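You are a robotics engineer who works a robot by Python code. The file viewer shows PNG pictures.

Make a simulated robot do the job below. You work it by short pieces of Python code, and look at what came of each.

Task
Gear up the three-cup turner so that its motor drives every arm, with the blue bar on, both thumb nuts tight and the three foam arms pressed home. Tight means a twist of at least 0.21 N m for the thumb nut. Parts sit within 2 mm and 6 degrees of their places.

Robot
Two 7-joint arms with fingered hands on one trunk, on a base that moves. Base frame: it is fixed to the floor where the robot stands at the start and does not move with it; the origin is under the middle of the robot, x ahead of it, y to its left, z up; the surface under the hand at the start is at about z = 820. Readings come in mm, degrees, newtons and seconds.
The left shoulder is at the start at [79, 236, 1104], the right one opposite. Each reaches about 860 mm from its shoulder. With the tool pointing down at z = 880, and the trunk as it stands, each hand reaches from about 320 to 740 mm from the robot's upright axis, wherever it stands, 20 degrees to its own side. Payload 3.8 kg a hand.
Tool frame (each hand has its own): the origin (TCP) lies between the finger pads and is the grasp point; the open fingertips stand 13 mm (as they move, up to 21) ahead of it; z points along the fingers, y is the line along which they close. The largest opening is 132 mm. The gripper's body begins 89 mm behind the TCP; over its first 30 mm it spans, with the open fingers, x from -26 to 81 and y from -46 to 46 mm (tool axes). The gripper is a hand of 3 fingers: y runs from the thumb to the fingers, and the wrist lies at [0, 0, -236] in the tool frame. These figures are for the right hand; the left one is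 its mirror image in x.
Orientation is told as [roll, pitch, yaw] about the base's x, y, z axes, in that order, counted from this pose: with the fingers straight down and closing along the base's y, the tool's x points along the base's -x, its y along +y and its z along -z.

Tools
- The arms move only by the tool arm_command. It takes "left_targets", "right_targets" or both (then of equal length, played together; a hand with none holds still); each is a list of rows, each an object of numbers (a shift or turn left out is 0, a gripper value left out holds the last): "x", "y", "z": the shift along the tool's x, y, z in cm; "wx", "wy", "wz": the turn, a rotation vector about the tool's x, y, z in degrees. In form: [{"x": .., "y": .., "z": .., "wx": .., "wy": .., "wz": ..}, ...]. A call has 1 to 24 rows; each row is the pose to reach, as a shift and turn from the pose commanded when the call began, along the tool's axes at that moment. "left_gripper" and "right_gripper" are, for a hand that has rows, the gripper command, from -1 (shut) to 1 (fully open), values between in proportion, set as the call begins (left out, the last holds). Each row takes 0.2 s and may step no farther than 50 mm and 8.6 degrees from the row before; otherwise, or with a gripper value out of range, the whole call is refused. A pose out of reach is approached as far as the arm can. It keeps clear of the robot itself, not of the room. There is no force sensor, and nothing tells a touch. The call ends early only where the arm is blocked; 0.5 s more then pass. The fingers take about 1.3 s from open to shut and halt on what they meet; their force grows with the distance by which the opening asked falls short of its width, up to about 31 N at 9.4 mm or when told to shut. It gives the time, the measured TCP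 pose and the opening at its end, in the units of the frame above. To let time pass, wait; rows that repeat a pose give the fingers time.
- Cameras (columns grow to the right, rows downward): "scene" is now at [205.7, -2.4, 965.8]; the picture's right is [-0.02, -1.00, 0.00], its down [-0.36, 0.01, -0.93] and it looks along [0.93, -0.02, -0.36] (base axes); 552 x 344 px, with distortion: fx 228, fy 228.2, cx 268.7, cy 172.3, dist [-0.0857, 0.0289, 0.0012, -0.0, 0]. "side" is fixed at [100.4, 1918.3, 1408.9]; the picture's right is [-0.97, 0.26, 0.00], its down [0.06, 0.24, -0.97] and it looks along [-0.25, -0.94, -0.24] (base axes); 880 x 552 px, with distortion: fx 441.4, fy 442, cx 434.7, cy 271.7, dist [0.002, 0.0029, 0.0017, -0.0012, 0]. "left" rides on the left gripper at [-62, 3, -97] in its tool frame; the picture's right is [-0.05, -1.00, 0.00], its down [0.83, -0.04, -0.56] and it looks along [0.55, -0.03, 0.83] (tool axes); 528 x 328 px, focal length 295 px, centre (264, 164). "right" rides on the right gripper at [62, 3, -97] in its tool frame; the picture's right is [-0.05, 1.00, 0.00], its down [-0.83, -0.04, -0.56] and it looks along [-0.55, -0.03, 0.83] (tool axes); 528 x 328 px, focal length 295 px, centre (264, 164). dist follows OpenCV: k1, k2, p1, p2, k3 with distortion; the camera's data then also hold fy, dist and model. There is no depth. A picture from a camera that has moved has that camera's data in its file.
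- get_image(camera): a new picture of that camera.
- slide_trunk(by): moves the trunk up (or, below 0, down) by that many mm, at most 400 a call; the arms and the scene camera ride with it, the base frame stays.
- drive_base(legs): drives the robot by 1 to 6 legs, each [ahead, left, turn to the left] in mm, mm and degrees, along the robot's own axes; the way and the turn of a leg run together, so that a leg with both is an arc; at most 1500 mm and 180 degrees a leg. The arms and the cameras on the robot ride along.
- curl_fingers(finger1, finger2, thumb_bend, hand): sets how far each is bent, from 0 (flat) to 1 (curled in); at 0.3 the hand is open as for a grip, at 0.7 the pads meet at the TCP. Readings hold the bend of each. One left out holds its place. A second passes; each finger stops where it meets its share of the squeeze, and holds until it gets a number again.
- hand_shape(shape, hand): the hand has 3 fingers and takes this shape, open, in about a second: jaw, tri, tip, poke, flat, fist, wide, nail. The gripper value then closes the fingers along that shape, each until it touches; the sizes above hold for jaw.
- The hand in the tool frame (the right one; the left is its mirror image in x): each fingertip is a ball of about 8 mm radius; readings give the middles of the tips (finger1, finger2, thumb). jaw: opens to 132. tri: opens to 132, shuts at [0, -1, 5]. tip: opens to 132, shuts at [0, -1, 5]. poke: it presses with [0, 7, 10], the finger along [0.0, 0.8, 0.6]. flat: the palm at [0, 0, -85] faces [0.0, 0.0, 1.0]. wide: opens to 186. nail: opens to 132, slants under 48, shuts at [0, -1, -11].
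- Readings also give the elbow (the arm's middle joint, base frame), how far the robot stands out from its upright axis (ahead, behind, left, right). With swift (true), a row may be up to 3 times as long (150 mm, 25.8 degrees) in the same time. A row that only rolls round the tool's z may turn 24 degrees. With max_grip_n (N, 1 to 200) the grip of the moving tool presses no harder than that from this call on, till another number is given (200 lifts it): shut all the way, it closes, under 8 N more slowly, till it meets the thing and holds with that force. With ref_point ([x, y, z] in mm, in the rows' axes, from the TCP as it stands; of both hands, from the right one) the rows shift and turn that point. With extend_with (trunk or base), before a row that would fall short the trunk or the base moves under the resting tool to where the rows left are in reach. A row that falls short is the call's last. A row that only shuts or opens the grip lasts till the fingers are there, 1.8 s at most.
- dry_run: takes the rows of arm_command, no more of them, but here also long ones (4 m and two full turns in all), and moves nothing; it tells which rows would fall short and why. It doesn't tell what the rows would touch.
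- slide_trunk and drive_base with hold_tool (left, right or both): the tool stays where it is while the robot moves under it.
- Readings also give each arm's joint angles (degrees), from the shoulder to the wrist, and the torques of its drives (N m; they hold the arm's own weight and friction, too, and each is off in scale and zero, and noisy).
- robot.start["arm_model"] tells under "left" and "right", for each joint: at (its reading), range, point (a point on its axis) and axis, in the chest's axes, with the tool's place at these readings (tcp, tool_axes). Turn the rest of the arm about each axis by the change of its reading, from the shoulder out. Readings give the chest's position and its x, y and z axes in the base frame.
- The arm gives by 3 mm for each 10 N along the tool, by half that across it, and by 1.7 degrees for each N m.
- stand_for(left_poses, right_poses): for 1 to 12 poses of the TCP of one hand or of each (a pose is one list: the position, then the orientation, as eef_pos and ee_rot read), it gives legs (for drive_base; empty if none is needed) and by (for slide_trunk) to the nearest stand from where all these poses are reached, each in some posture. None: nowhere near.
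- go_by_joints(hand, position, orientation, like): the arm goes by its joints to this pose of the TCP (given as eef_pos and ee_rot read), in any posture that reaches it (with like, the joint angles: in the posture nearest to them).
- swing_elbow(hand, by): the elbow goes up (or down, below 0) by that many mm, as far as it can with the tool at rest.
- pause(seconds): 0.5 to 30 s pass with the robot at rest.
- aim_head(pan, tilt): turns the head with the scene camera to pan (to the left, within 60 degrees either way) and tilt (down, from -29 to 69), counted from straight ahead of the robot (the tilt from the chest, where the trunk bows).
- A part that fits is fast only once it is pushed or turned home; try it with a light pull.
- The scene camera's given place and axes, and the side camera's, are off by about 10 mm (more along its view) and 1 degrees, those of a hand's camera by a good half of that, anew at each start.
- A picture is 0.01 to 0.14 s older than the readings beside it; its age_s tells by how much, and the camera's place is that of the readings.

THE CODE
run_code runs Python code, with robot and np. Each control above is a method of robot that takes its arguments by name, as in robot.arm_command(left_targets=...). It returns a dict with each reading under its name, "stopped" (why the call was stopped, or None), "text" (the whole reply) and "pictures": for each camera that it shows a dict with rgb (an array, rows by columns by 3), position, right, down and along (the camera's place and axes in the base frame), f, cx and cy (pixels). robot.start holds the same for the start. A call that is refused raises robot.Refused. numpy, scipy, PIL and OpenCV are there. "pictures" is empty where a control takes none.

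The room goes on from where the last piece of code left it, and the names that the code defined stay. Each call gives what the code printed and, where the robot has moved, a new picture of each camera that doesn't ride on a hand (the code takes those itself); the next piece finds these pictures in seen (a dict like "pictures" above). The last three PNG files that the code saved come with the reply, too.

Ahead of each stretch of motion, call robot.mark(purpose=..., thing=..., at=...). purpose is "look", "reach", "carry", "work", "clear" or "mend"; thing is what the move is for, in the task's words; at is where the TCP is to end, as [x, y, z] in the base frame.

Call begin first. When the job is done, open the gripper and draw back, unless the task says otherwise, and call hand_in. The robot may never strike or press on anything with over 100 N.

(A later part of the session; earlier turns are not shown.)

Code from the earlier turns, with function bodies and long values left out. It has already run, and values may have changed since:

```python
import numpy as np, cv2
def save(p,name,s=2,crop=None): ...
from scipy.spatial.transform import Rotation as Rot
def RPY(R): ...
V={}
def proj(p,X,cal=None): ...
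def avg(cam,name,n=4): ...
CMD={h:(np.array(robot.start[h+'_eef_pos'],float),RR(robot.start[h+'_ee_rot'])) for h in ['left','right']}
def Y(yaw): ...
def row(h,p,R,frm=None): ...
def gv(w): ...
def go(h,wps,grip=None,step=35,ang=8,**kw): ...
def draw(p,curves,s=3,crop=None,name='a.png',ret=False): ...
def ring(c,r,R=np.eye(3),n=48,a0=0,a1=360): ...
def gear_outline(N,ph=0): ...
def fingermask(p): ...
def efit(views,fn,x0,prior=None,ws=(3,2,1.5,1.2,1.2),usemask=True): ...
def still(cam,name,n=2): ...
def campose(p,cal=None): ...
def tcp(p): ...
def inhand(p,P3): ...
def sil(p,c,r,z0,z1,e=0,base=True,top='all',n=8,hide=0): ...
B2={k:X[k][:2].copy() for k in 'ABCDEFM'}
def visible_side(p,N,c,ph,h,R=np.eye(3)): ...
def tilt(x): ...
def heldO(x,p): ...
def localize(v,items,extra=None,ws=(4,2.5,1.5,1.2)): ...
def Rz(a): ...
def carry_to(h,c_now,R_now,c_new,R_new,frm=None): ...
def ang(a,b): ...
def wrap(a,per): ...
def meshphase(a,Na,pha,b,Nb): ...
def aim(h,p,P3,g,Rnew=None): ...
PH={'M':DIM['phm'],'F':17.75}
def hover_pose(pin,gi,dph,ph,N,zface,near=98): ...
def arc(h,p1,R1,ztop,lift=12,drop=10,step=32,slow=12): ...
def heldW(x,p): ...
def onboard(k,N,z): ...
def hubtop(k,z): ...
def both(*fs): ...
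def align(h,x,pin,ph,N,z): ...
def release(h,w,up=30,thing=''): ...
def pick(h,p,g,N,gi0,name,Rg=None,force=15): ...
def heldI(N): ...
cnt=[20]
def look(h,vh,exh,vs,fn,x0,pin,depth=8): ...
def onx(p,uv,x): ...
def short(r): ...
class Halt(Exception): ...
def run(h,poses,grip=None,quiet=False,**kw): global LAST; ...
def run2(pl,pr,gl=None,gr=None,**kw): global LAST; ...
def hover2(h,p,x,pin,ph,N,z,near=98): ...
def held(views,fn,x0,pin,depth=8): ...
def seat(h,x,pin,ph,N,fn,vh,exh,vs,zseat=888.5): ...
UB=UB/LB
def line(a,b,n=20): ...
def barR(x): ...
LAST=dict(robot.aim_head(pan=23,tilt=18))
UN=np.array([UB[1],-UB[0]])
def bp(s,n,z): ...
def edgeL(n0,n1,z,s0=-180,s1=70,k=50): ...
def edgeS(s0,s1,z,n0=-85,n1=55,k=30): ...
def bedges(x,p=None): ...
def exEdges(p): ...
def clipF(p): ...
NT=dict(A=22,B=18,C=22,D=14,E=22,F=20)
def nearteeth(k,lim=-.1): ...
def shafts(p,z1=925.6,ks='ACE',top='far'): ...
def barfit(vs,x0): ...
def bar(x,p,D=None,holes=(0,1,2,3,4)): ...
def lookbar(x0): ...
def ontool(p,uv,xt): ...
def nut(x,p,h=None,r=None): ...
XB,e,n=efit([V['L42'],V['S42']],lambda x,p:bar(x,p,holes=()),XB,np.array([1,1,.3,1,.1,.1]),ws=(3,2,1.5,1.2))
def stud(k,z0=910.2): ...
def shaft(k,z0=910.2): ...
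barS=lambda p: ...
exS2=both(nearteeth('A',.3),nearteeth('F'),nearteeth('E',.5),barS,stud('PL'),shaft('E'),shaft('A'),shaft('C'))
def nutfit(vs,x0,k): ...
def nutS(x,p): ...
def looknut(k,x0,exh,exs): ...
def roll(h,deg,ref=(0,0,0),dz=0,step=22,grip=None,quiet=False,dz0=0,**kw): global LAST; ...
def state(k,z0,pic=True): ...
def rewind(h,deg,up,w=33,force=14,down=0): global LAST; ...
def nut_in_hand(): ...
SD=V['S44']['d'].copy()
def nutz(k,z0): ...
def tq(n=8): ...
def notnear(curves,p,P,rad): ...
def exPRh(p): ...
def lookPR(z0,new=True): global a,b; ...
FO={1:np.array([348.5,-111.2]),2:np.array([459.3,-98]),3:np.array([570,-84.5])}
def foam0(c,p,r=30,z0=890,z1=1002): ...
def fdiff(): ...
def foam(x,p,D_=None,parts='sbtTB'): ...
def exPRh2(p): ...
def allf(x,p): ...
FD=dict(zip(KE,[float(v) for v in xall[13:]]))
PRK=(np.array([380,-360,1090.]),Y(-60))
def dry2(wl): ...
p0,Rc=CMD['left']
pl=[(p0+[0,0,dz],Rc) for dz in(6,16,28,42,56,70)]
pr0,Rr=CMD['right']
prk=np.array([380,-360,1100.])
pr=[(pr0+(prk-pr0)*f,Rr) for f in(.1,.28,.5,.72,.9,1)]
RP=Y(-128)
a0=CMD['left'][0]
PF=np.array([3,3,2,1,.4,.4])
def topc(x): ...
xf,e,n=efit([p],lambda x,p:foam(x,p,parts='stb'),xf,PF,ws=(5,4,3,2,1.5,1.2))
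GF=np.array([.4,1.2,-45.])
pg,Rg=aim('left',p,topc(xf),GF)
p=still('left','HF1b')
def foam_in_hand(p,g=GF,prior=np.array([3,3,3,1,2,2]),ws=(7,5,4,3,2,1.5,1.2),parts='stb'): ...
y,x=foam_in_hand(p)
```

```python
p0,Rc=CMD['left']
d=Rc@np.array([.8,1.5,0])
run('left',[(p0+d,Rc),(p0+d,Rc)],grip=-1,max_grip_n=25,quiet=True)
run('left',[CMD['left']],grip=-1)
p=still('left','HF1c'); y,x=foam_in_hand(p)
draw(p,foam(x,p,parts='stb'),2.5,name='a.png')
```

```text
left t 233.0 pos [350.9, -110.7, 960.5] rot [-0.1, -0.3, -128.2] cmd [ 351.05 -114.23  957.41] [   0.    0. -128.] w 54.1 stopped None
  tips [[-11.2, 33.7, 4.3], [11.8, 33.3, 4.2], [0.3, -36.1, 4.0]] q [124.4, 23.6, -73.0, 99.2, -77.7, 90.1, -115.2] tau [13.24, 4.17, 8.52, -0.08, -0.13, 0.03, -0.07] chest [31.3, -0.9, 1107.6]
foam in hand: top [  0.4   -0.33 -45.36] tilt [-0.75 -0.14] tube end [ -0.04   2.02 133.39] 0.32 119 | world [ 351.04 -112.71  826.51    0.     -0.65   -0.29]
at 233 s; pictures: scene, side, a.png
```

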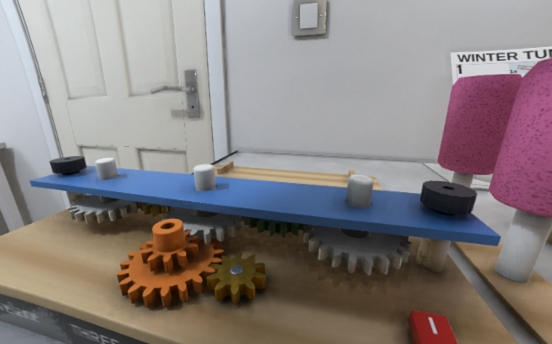

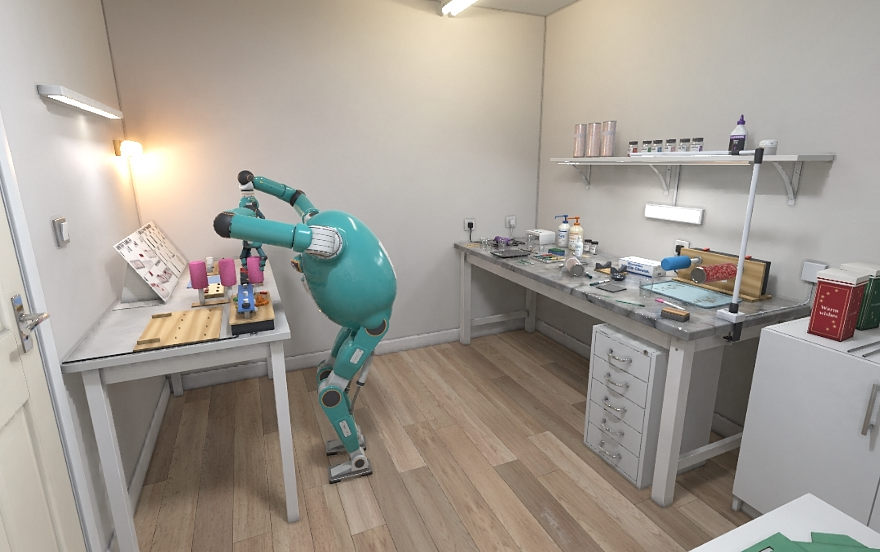

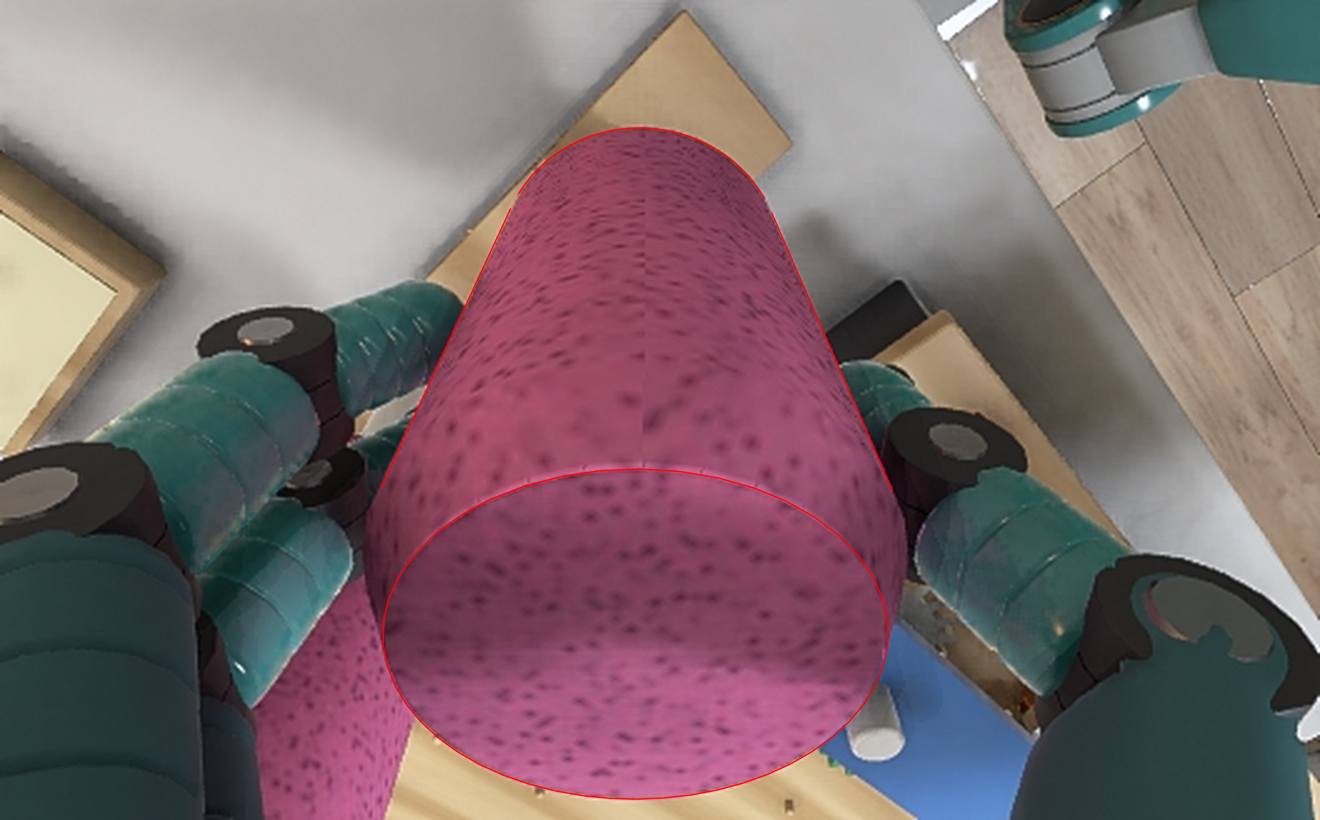

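```python
robot.mark(purpose='carry',thing='foam arm',at=[*B2['E'],1045])
p0,Rc=CMD['left']
go('left',[(p0+[0,0,6],Rc,6),(p0+[0,0,30],Rc,8)])
p=still('left','HF1d'); y,x=foam_in_hand(p,y)
draw(p,foam(x,p,parts='stb'),2.5,name='a.png')
```

```text
left t 234.2 pos [351.0, -112.6, 990.0] rot [-0.1, -0.3, -128.2] cmd [ 351.05 -114.23  987.41] [   0.    0. -128.] w 53.5 stopped None
  tips [[-11.2, 33.7, 4.3], [11.8, 33.3, 4.2], [0.3, -36.1, 4.0]] q [126.8, 24.1, -70.6, 97.5, -75.0, 92.6, -115.9] tau [13.81, 5.13, 8.83, -0.46, -0.08, 0.12, -0.15] chest [31.3, -0.9, 1107.6]
foam in hand: top [  0.51  -0.32 -45.29] tilt [-0.61 -0.21] tube end [ -0.15   1.59 133.47] 0.29 116 | world [ 350.51 -114.52  856.55    0.     -0.64   -0.04]
at 234 s; pictures: scene, side, a.png
```

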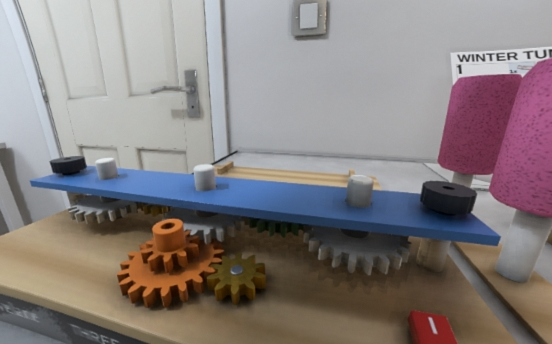

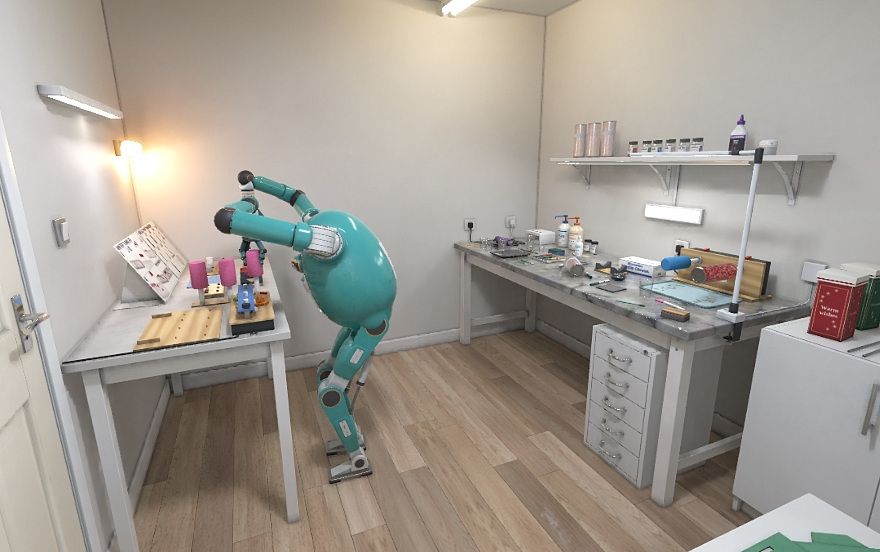

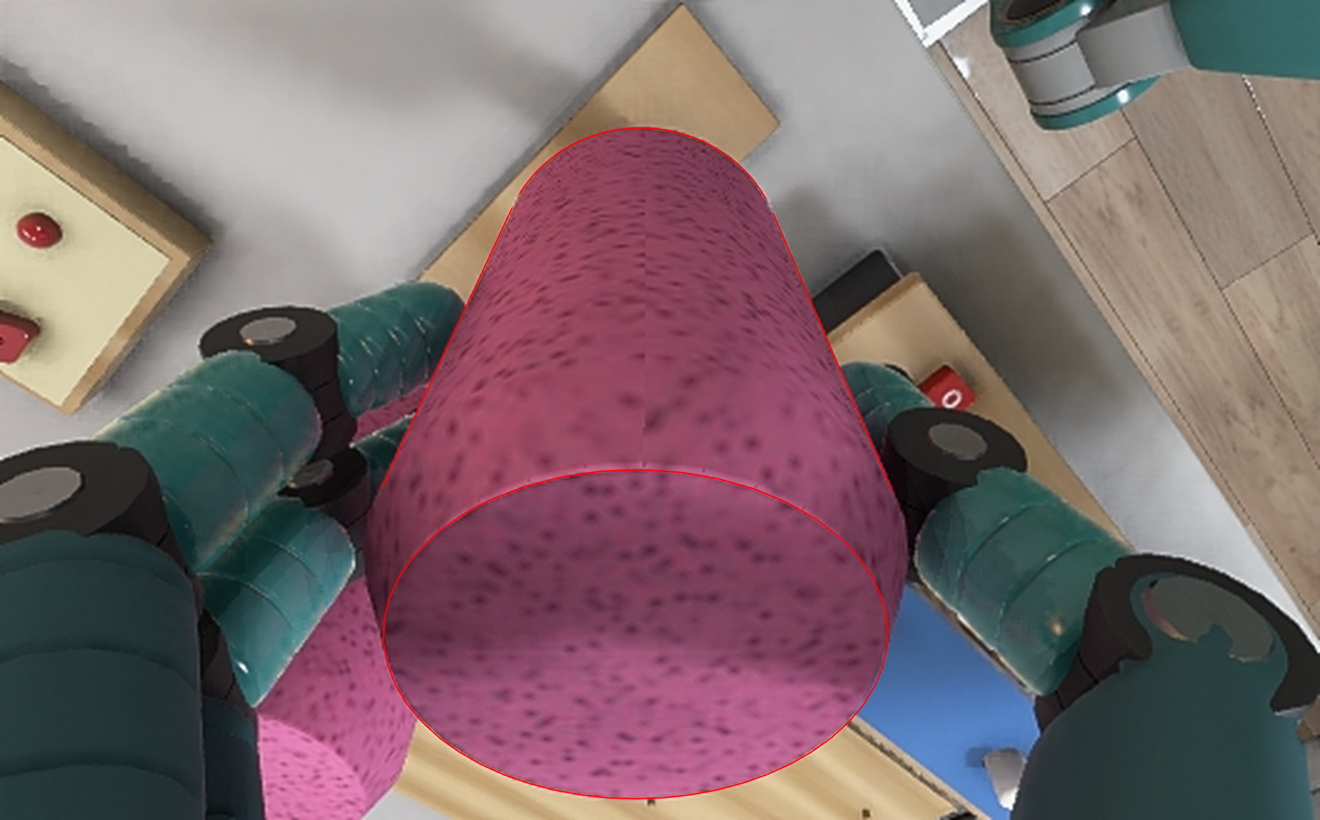

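```python
RS=Y(-83)
B2E=B2['E']+[-.4,-.4]
pt=np.r_[B2E,937]-RS@np.array([.1,1.0,133.5])-[0,0,1]
run('left',arc('left',pt,RS,1092,lift=45,drop=8,step=32,slow=15))
cnt[0]+=1; a,b='H%d'%cnt[0],'S%d'%cnt[0]; still('left',a); avg('scene',b,4)
V[b]['d']=SD.copy(); localize(b,['M'],exS2)
y,x=foam_in_hand(V[a],y)
draw(V[a],foam(x,V[a],parts='stb')+barS(V[a]),2.5,name='a.png'); draw(V[b],foam(x,V[b],parts='sbTB')+shaft('E')(V[b]),6,(20,20,180,220),'b.png')
```

```text
left t 238.3 pos [346.0, 260.5, 1070.1] rot [-0.3, 0.0, -82.9] cmd [ 346.11  258.83 1069.5 ] [  0.   0. -83.] w 53.3 stopped None
  tips [[-11.2, 33.7, 4.3], [11.8, 33.3, 4.2], [0.3, -36.1, 4.0]] q [114.8, 93.9, -56.5, 127.3, -57.7, 103.4, -106.8] tau [7.08, 2.35, 7.11, -1.34, -0.01, -0.06, -0.07] chest [29.9, -0.1, 1110.2]
S115 d [ 0.19 -0.52  0.3  -0.06  0.05  0.14] res 0.23 1012
foam in hand: top [  0.59  -0.2  -45.37] tilt [-0.55 -0.27] tube end [ -0.25   1.52 133.39] 0.22 115 | world [346.84 260.38 937.48   0.    -0.28  -0.28]
at 238 s; pictures: scene, side, a.png, b.png
```

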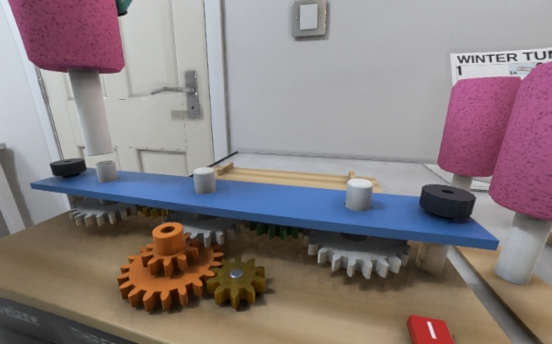

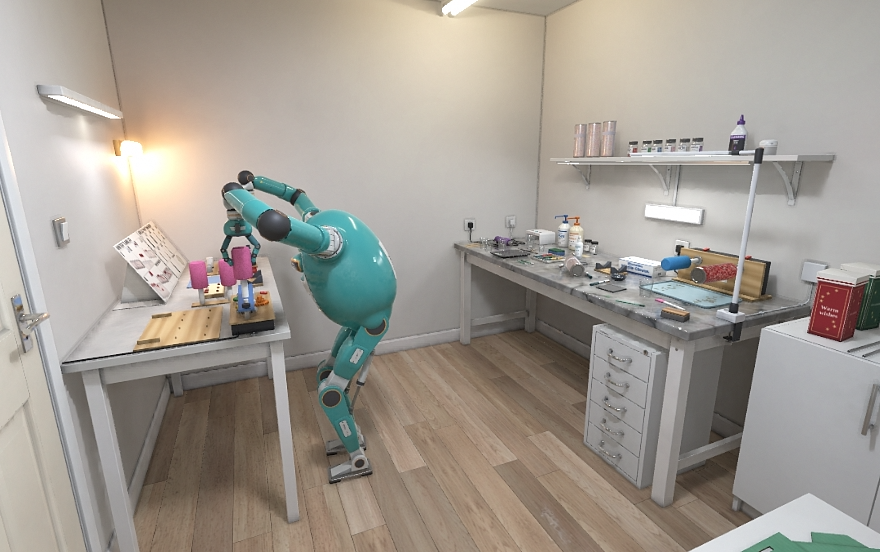

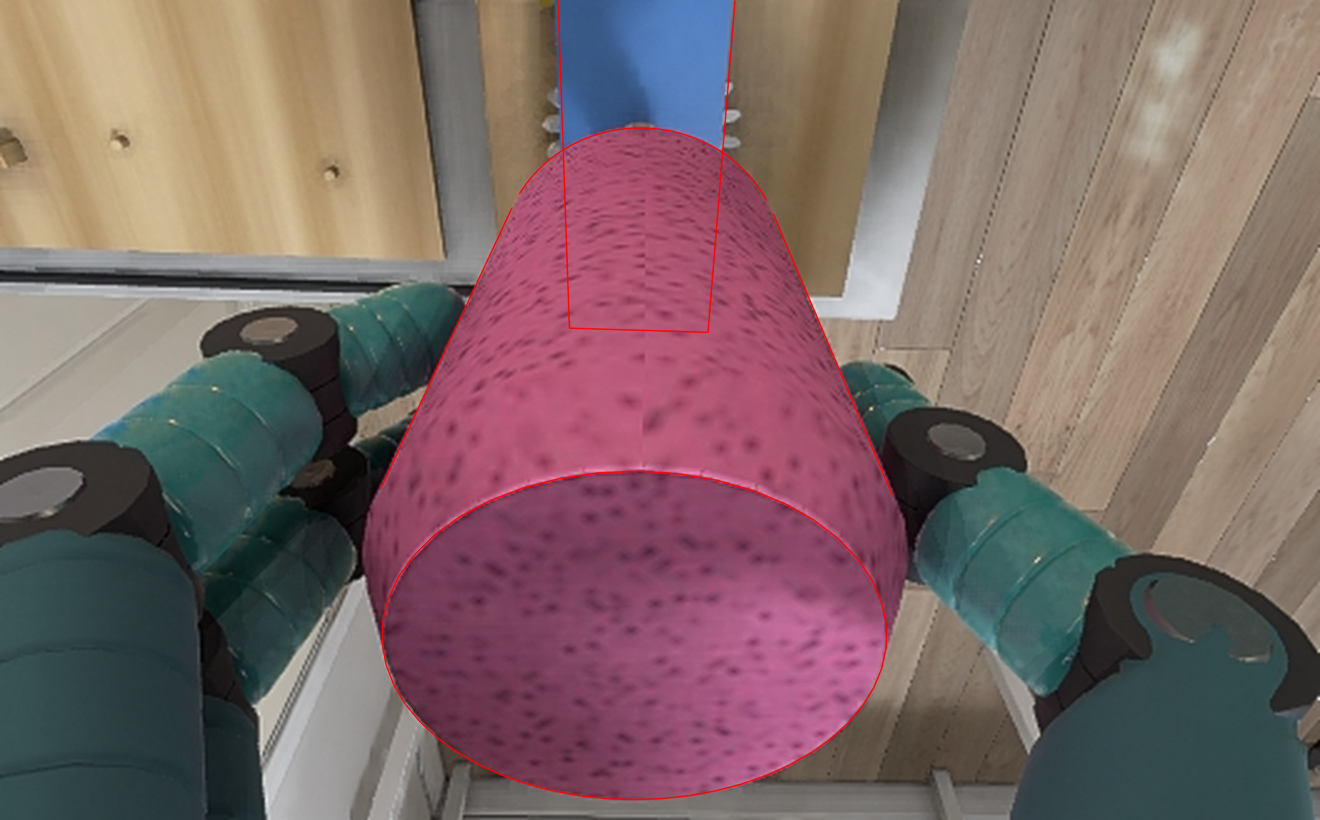

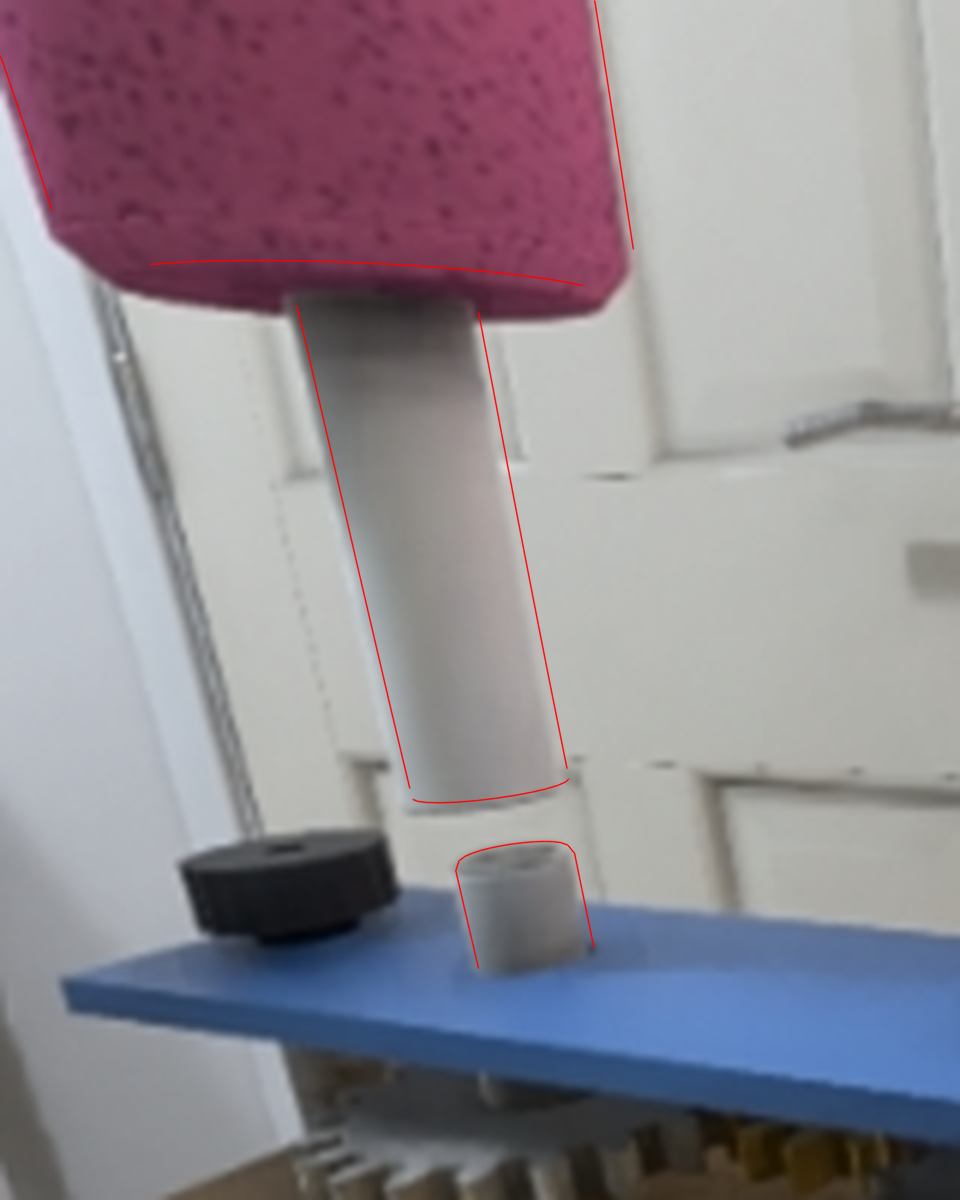

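```python
def pinkmask(p,k=7):
    hsv=cv2.cvtColor(p['rgb'],cv2.COLOR_RGB2HSV)
    m=(((hsv[...,0]>150)|(hsv[...,0]<3))&(hsv[...,1]>60)).astype('u1')
    m=cv2.morphologyEx(m,cv2.MORPH_OPEN,np.ones((3,3),'u1')); m=cv2.morphologyEx(m,cv2.MORPH_CLOSE,np.ones((7,7),'u1'))
    return cv2.dilate(m,np.ones((k,k),'u1'))>0
def keep(curves,p,bad):
    out=[]; h,w=bad.shape
    for cv in curves:
        uv=proj(p,cv); ok=(uv[:,0]>1)&(uv[:,0]<w-1)&(uv[:,1]>1)&(uv[:,1]<h-1)
        ok&=~bad[np.clip(uv[:,1].astype(int),0,h-1),np.clip(uv[:,0].astype(int),0,w-1)]
        idx=np.where(ok)[0]; out+=[cv[s] for s in np.split(idx,np.where(np.diff(idx)>1)[0]+1) if len(s)>1]
    return out
def dense(cv,ds=2.):
    s=np.r_[0,np.cumsum(np.linalg.norm(np.diff(cv,axis=0),axis=1))]; u=np.linspace(0,s[-1],max(2,int(s[-1]/ds)))
    return np.stack([np.interp(u,s,cv[:,k]) for k in range(3)],1)
def handrefs(p,k):
    bad=pinkmask(p)|fingermask(p)
    cs=[dense(c) for c in barS(p)]
    o=gear_outline(NT[k],PH[k])+np.array([*B2[k],889.3]); q=(o[:,:2]-XB[:2])@UN
    idx=np.where(np.abs(q)>31.5)[0]; cs+=[o[s] for s in np.split(idx,np.where(np.diff(idx)>1)[0]+1) if len(s)>1]
    return keep(cs,p,bad)
def foamV(x,p):
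    if p['cam']!='scene': return foam(x,p,parts='stb')
    o=foam(x,p,parts='sTB'); R=tilt(x); c=np.array(x[:3],float); d=R.T@(campose(p)[1]-c); a0=np.degrees(np.arctan2(d[1],d[0]))
    if d[2]<FD['h0']-15:
        for s in(-1,1): o.append(ring(c+R[:,2]*FD['h0'],FD['rb'],R,8,a0+s*100,a0+s*150))
    return o
def lookF(k,y0,new=True,zs=None):
    global a,b
    if new:
        cnt[0]+=1; a,b='H%d'%cnt[0],'S%d'%cnt[0]; still('left',a); avg('scene',b,4)
    pa,pb=V[a],V[b]; pa.pop('d',None)
    pb['d']=SD.copy(); localize(b,['M'],exS2)
    refs=handrefs(pa,k); localize(a,[],lambda p:refs,ws=(3,2,1.5,1.2))
    y,x=foam_in_hand(pa,y0)
    xs,e,n=efit([pb],foamV,x,np.array([3,3,3,1,1,1]),ws=(3,2,1.5,1.2)); print('scene only',xs,round(e,2),n)
    xj,e,n=efit([pa,pb],foamV,x,np.array([3,3,3,1,1,1]),ws=(3,2,1.5,1.2)); print('joint',xj,round(e,2),n)
    xt,e,n=efit([pb],lambda x,p:sil(p,x[:2],7.95,910.2,927.3,1.5,base=False),B2[k],np.array([.5,.5]),ws=(2,1.5,1.2)); print('shaft',xt-B2[k],round(e,2),n)
    u=B2[k]-campose(pb)[1][:2]; u/=np.linalg.norm(u); v=np.array([-u[1],u[0]])
    lat=(xs[:2]-xt)@v; hx=(x[:2]-B2[k])@UN
    off=np.linalg.solve(np.array([v,UN]),[lat,hx]); print('scene lateral',round(lat,2),'hand across',round(hx,2),'-> offset',off,'| joint',xj[:2]-xt,'scene',xs[:2]-xt,'hand',x[:2]-B2[k],'z',round(xs[2],1))
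    uv=proj(pb,np.array([[*B2[k],927.]]))[0].astype(int); x0_=max(0,uv[0]-80)
    draw(pa,foamV(x,pa)+refs,4,(150,0,370,130),'a.png'); draw(pb,foamV(xs,pb)+sil(pb,xt,7.95,910.2,927.3,1.5,base=False),6,(x0_,max(0,uv[1]-150),x0_+160,uv[1]+45),'b.png')
    return y,xs,xj,xt,off
print(UN,UB)
y,xs,xj,xt,off=lookF('E',y,False)
```

```text
[0.99 0.13] [-0.13  0.99]
S115 d [ 0.19 -0.52  0.3  -0.06  0.05  0.14] res 0.23 1012
H115 d [-0.66  0.16 -0.89  0.01  0.04  0.  ] res 0.18 67
foam in hand: top [  0.59  -0.2  -45.37] tilt [-0.55 -0.27] tube end [ -0.25   1.52 133.39] 0.22 115 | world [346.04 260.57 936.6    0.    -0.27  -0.24]
scene only [346.64 262.61 936.38  -0.     1.04  -0.66] 0.25 74
joint [345.96 260.6  936.63   0.    -0.25  -0.21] 0.25 182
shaft [-1.38 -0.82] 0.16 32
scene lateral 1.51 hand across -1.29 -> offset [-1.38  0.62] | joint [-0.15  1.96] scene [0.53 3.97] hand [-1.45  1.12] z 936.4
at 238 s; pictures: a.png, b.png
```

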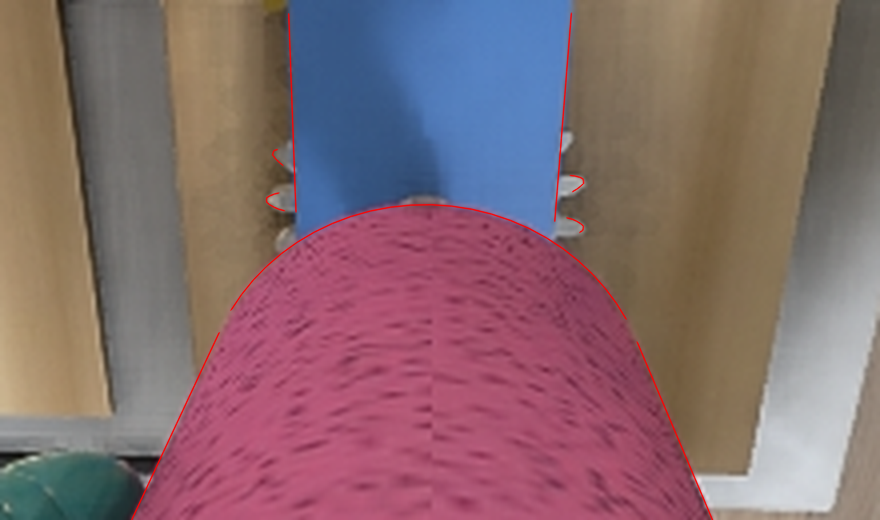

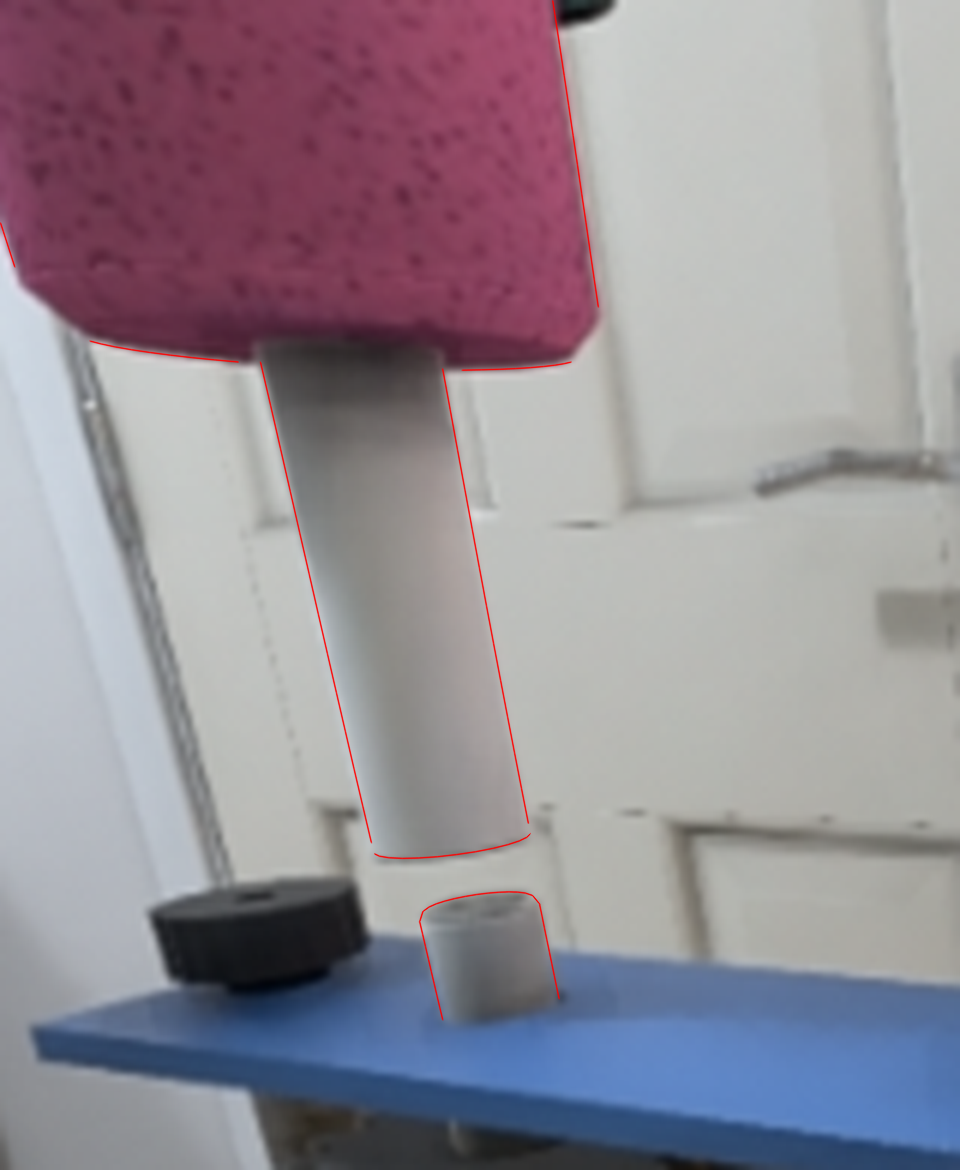

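```python
p0,Rc=CMD['left']
run('left',[(p0+[.6,-.6,-3.5],Rc),(p0+[1.0,-1.0,-6.8],Rc)])
y,xs,xj,xt,off=lookF('E',y)
```

```text
left t 239.0 pos [347.4, 259.1, 1063.7] rot [-0.3, -0.1, -82.9] cmd [ 347.11  257.83 1062.7 ] [  0.   0. -83.] w 53.3 stopped None
  tips [[-11.2, 33.7, 4.3], [11.8, 33.3, 4.2], [0.3, -36.1, 4.0]] q [114.0, 93.8, -56.7, 127.8, -58.6, 102.4, -106.8] tau [6.88, 1.67, 6.79, -1.57, -0.19, 0.02, -0.09] chest [29.9, -0.1, 1110.1]
S116 d [ 0.15 -0.47  0.32 -0.07  0.06  0.14] res 0.24 1018
H116 d [-0.66  0.56 -0.43  0.06  0.04 -0.01] res 0.15 63
foam in hand: top [  0.6   -0.23 -45.36] tilt [-0.58 -0.28] tube end [ -0.26   1.58 133.4 ] 0.24 115 | world [348.2  259.25 929.63   0.    -0.28  -0.39]
scene only [348.09 259.77 929.76   0.     0.47  -0.57] 0.23 76
joint [348.09 259.28 929.68   0.    -0.26  -0.34] 0.28 186
shaft [-1.99 -2.03] 0.24 32
scene lateral -1.1 hand across 0.68 -> offset [ 0.79 -0.82] | joint [2.59 1.86] scene [2.59 2.34] hand [ 0.71 -0.2 ] z 929.8
at 239 s; pictures: scene, side, a.png, b.png
```

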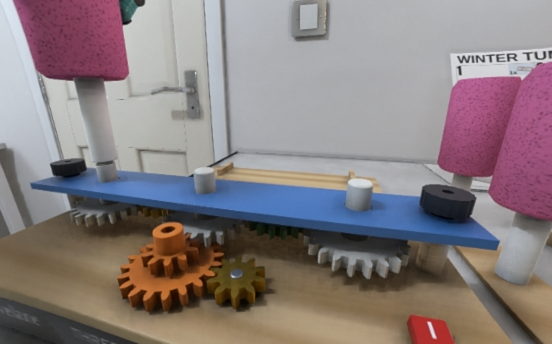

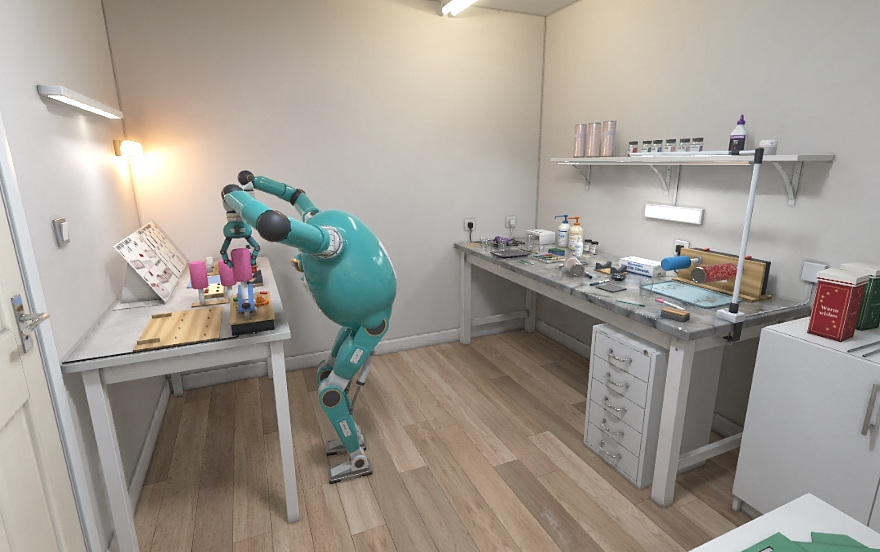

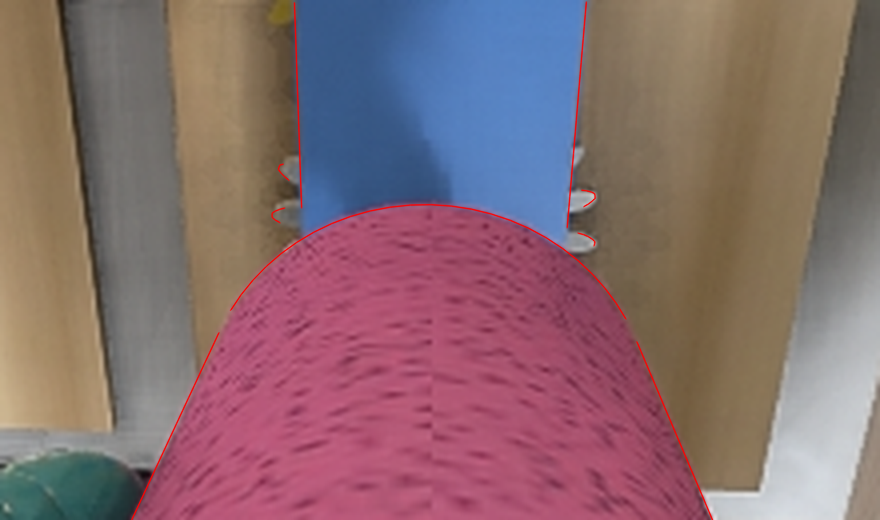

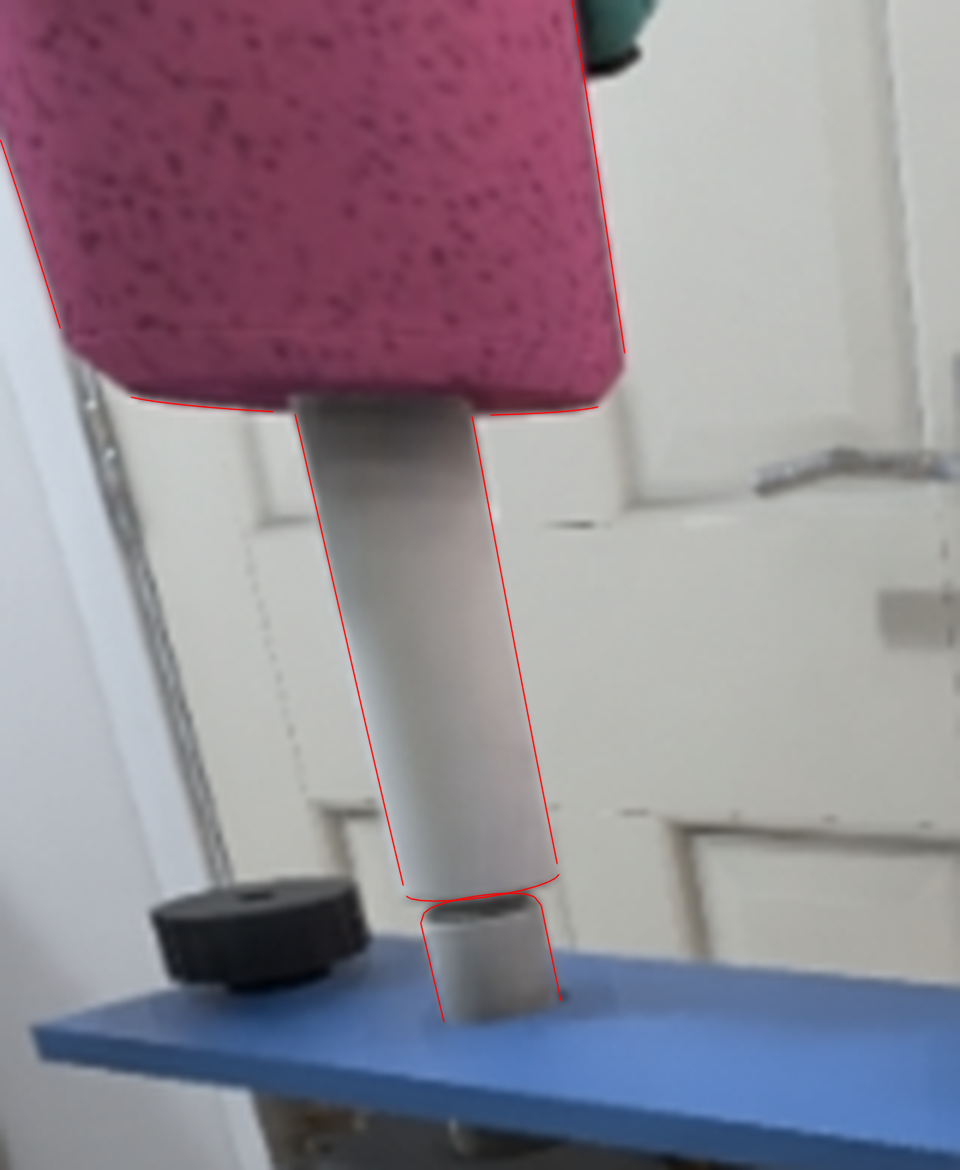

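```python
AM=robot.start['arm_model']['left']
def jac(L,h='left'):
    m=robot.start['arm_model'][h]; q=np.array(L[h+'_joint angles'])-np.array(m['at'])
    T=np.eye(4); P=[];A=[]
    for i in range(7):
        pt_=np.array(m['point'][i]); ax=np.array(m['axis'][i]); ax=ax/np.linalg.norm(ax)
        P.append(T[:3,:3]@pt_+T[:3,3]); A.append(T[:3,:3]@ax)
        Ri=Rot.from_rotvec(ax*np.radians(q[i])).as_matrix(); Ti=np.eye(4); Ti[:3,:3]=Ri; Ti[:3,3]=pt_-Ri@pt_; T=T@Ti
    t=T[:3,:3]@np.array(m['tcp'])+T[:3,3]; C=np.array(L['chest axes']).T
    return np.array([C@np.cross(A[i],t-P[i])/1000 for i in range(7)])
def force(L,L0):
    "force that the hand puts on things, from the change of the drive torques"
    J=jac(L); d=np.array(L['left_joint torques'])-np.array(L0['left_joint torques']); w=1/np.array([.5,.5,.4,.35,.25,.25,.3])
    return np.linalg.lstsq(J*w[:,None],d*w,rcond=None)[0]
L0=dict(LAST); p0,Rc=CMD['left']
run('left',[(p0+[-.6,.3,-1.5],Rc),(p0+[-.7,.3,-4],Rc),(p0+[-.7,.3,-7],Rc)])
print('force',force(LAST,L0))
y,xs,xj,xt,off=lookF('E',y)
```

```text
left t 239.9 pos [347.3, 259.9, 1055.9] rot [-0.3, 0.0, -82.9] cmd [ 346.41  258.13 1055.7 ] [  0.   0. -83.] w 53.3 stopped None
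  tips [[-11.2, 33.7, 4.3], [11.8, 33.3, 4.2], [0.3, -36.1, 4.0]] q [113.1, 94.2, -56.9, 128.6, -59.2, 101.6, -106.9] tau [7.26, 2.62, 6.94, -1.68, -0.16, -0.01, -0.11] chest [29.9, -0.1, 1110.1]
force [-0.25  0.65  1.47]
S117 d [ 0.23 -0.31  0.31 -0.09  0.06  0.13] res 0.23 998
H117 d [-1.45  0.53 -0.45  0.05  0.11  0.  ] res 0.14 59
foam in hand: top [  0.81  -0.19 -45.34] tilt [-0.54 -0.49] tube end [ -0.72   1.51 133.41] 0.26 115 | world [347.5  259.48 923.12   0.    -0.49  -0.32]
Traceback (most recent call last):
  File "code113", line 18, in <module>
    y,xs,xj,xt,off=lookF('E',y)
                   ~~~~~^^^^^^^
  File "code111", line 36, in lookF
    xs,e,n=efit([pb],foamV,x,np.array([3,3,3,1,1,1]),ws=(3,2,1.5,1.2)); print('scene only',xs,round(e,2),n)
           ~~~~^^^^^^^^^^^^^^^^^^^^^^^^^^^^^^^^^^^^^^^^^^^^^^^^^^^^^^^
  File "code12", line 53, in efit
    s=least_squares(f,x,loss='cauchy'); x=s.x
ValueError: could not broadcast input array from shape (90,) into shape (106,)
at 240 s; pictures: scene, side
```

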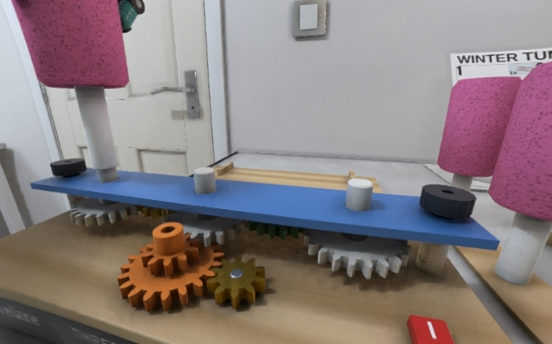

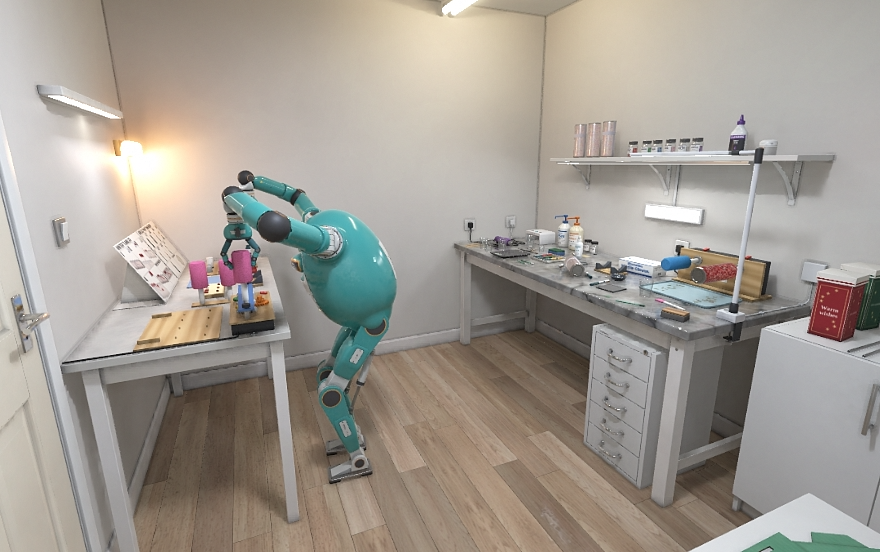

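```python
def foamV(x,p):
    if p['cam']!='scene': return foam(x,p,parts='stb')
    o=foam(x,p,parts='sTB'); R=tilt(x); c=np.array(x[:3],float); d=R.T@(campose(p)[1]-c); a0=np.degrees(np.arctan2(d[1],d[0]))
    for s in(-1,1): o.append(ring(c+R[:,2]*FD['h0'],FD['rb'],R,8,a0+s*100,a0+s*150))
    return o
def seat(k,y0,pic=False):
    global a,b
    cnt[0]+=1; a,b='H%d'%cnt[0],'S%d'%cnt[0]; still('left',a); avg('scene',b,3)
    pa,pb=V[a],V[b]; pb['d']=SD.copy()
    ex=both(*[nearteeth(j) for j in 'ACE'],barS,*[shaft(j) for j in OPEN],lambda p:nutS([*B2['PR'],924.8,0,0,0],p))
    localize(b,['M'],ex)
    y,x=foam_in_hand(pa,y0)
    xs,e,n=efit([pb],foamV,x,np.array([1,1,3,1,1,1]),ws=(3,2,1.5,1.2)); print('scene',xs,round(e,2),n)
    if pic:
        uv=proj(pb,np.array([[*B2[k],920.]]))[0].astype(int); x0_=max(0,uv[0]-60)
        draw(pb,foamV(xs,pb),8,(x0_,max(0,uv[1]-100),x0_+120,uv[1]+55),'b.png'); save(pb,'c.png',12,(x0_+15,uv[1]-30,x0_+105,uv[1]+55))
    return y,xs
OPEN='AC'
robot.mark(purpose='work',thing='foam arm',at=[*B2['E'],1044])
for dz in(6,4):
    p0,Rc=CMD['left']; go('left',[(p0-[0,0,dz],Rc,2.5)],quiet=True)
    F=force(LAST,L0); print('cmd z',CMD['left'][0][2],'tcp',LAST['left_eef_pos'],'force',F)
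    y,xs=seat('E',y,True)
    if F[2]<-8: break
```

```text
cmd z 1049.7 tcp [347.8, 259.5, 1050.8] force [-0.35  0.29 -0.06]
S118 d [ 0.52 -0.49  0.13 -0.02  0.07  0.11] res 0.25 1070
foam in hand: top [  0.72  -0.21 -45.37] tilt [-0.55 -0.42] tube end [ -0.58   1.5  133.39] 0.23 114 | world [347.63 258.28 917.39   0.    -0.42  -0.29]
scene [347.65 260.21 917.02   0.     0.17  -0.22] 0.14 82
cmd z 1045.7 tcp [346.6, 259.9, 1048.2] force [ 0.16 -0.26 -1.78]
S119 d [ 0.46 -0.5   0.07 -0.01  0.07  0.13] res 0.26 1103
foam in hand: top [  0.7   -0.1  -45.51] tilt [-0.48 -0.41] tube end [ -0.57   1.39 133.25] 0.22 114 | world [348.09 259.   913.41   0.    -0.51  -0.32]
scene [347.56 260.28 913.55  -0.     0.31  -0.22] 0.14 84
at 242 s; pictures: scene, side, b.png, c.png
```

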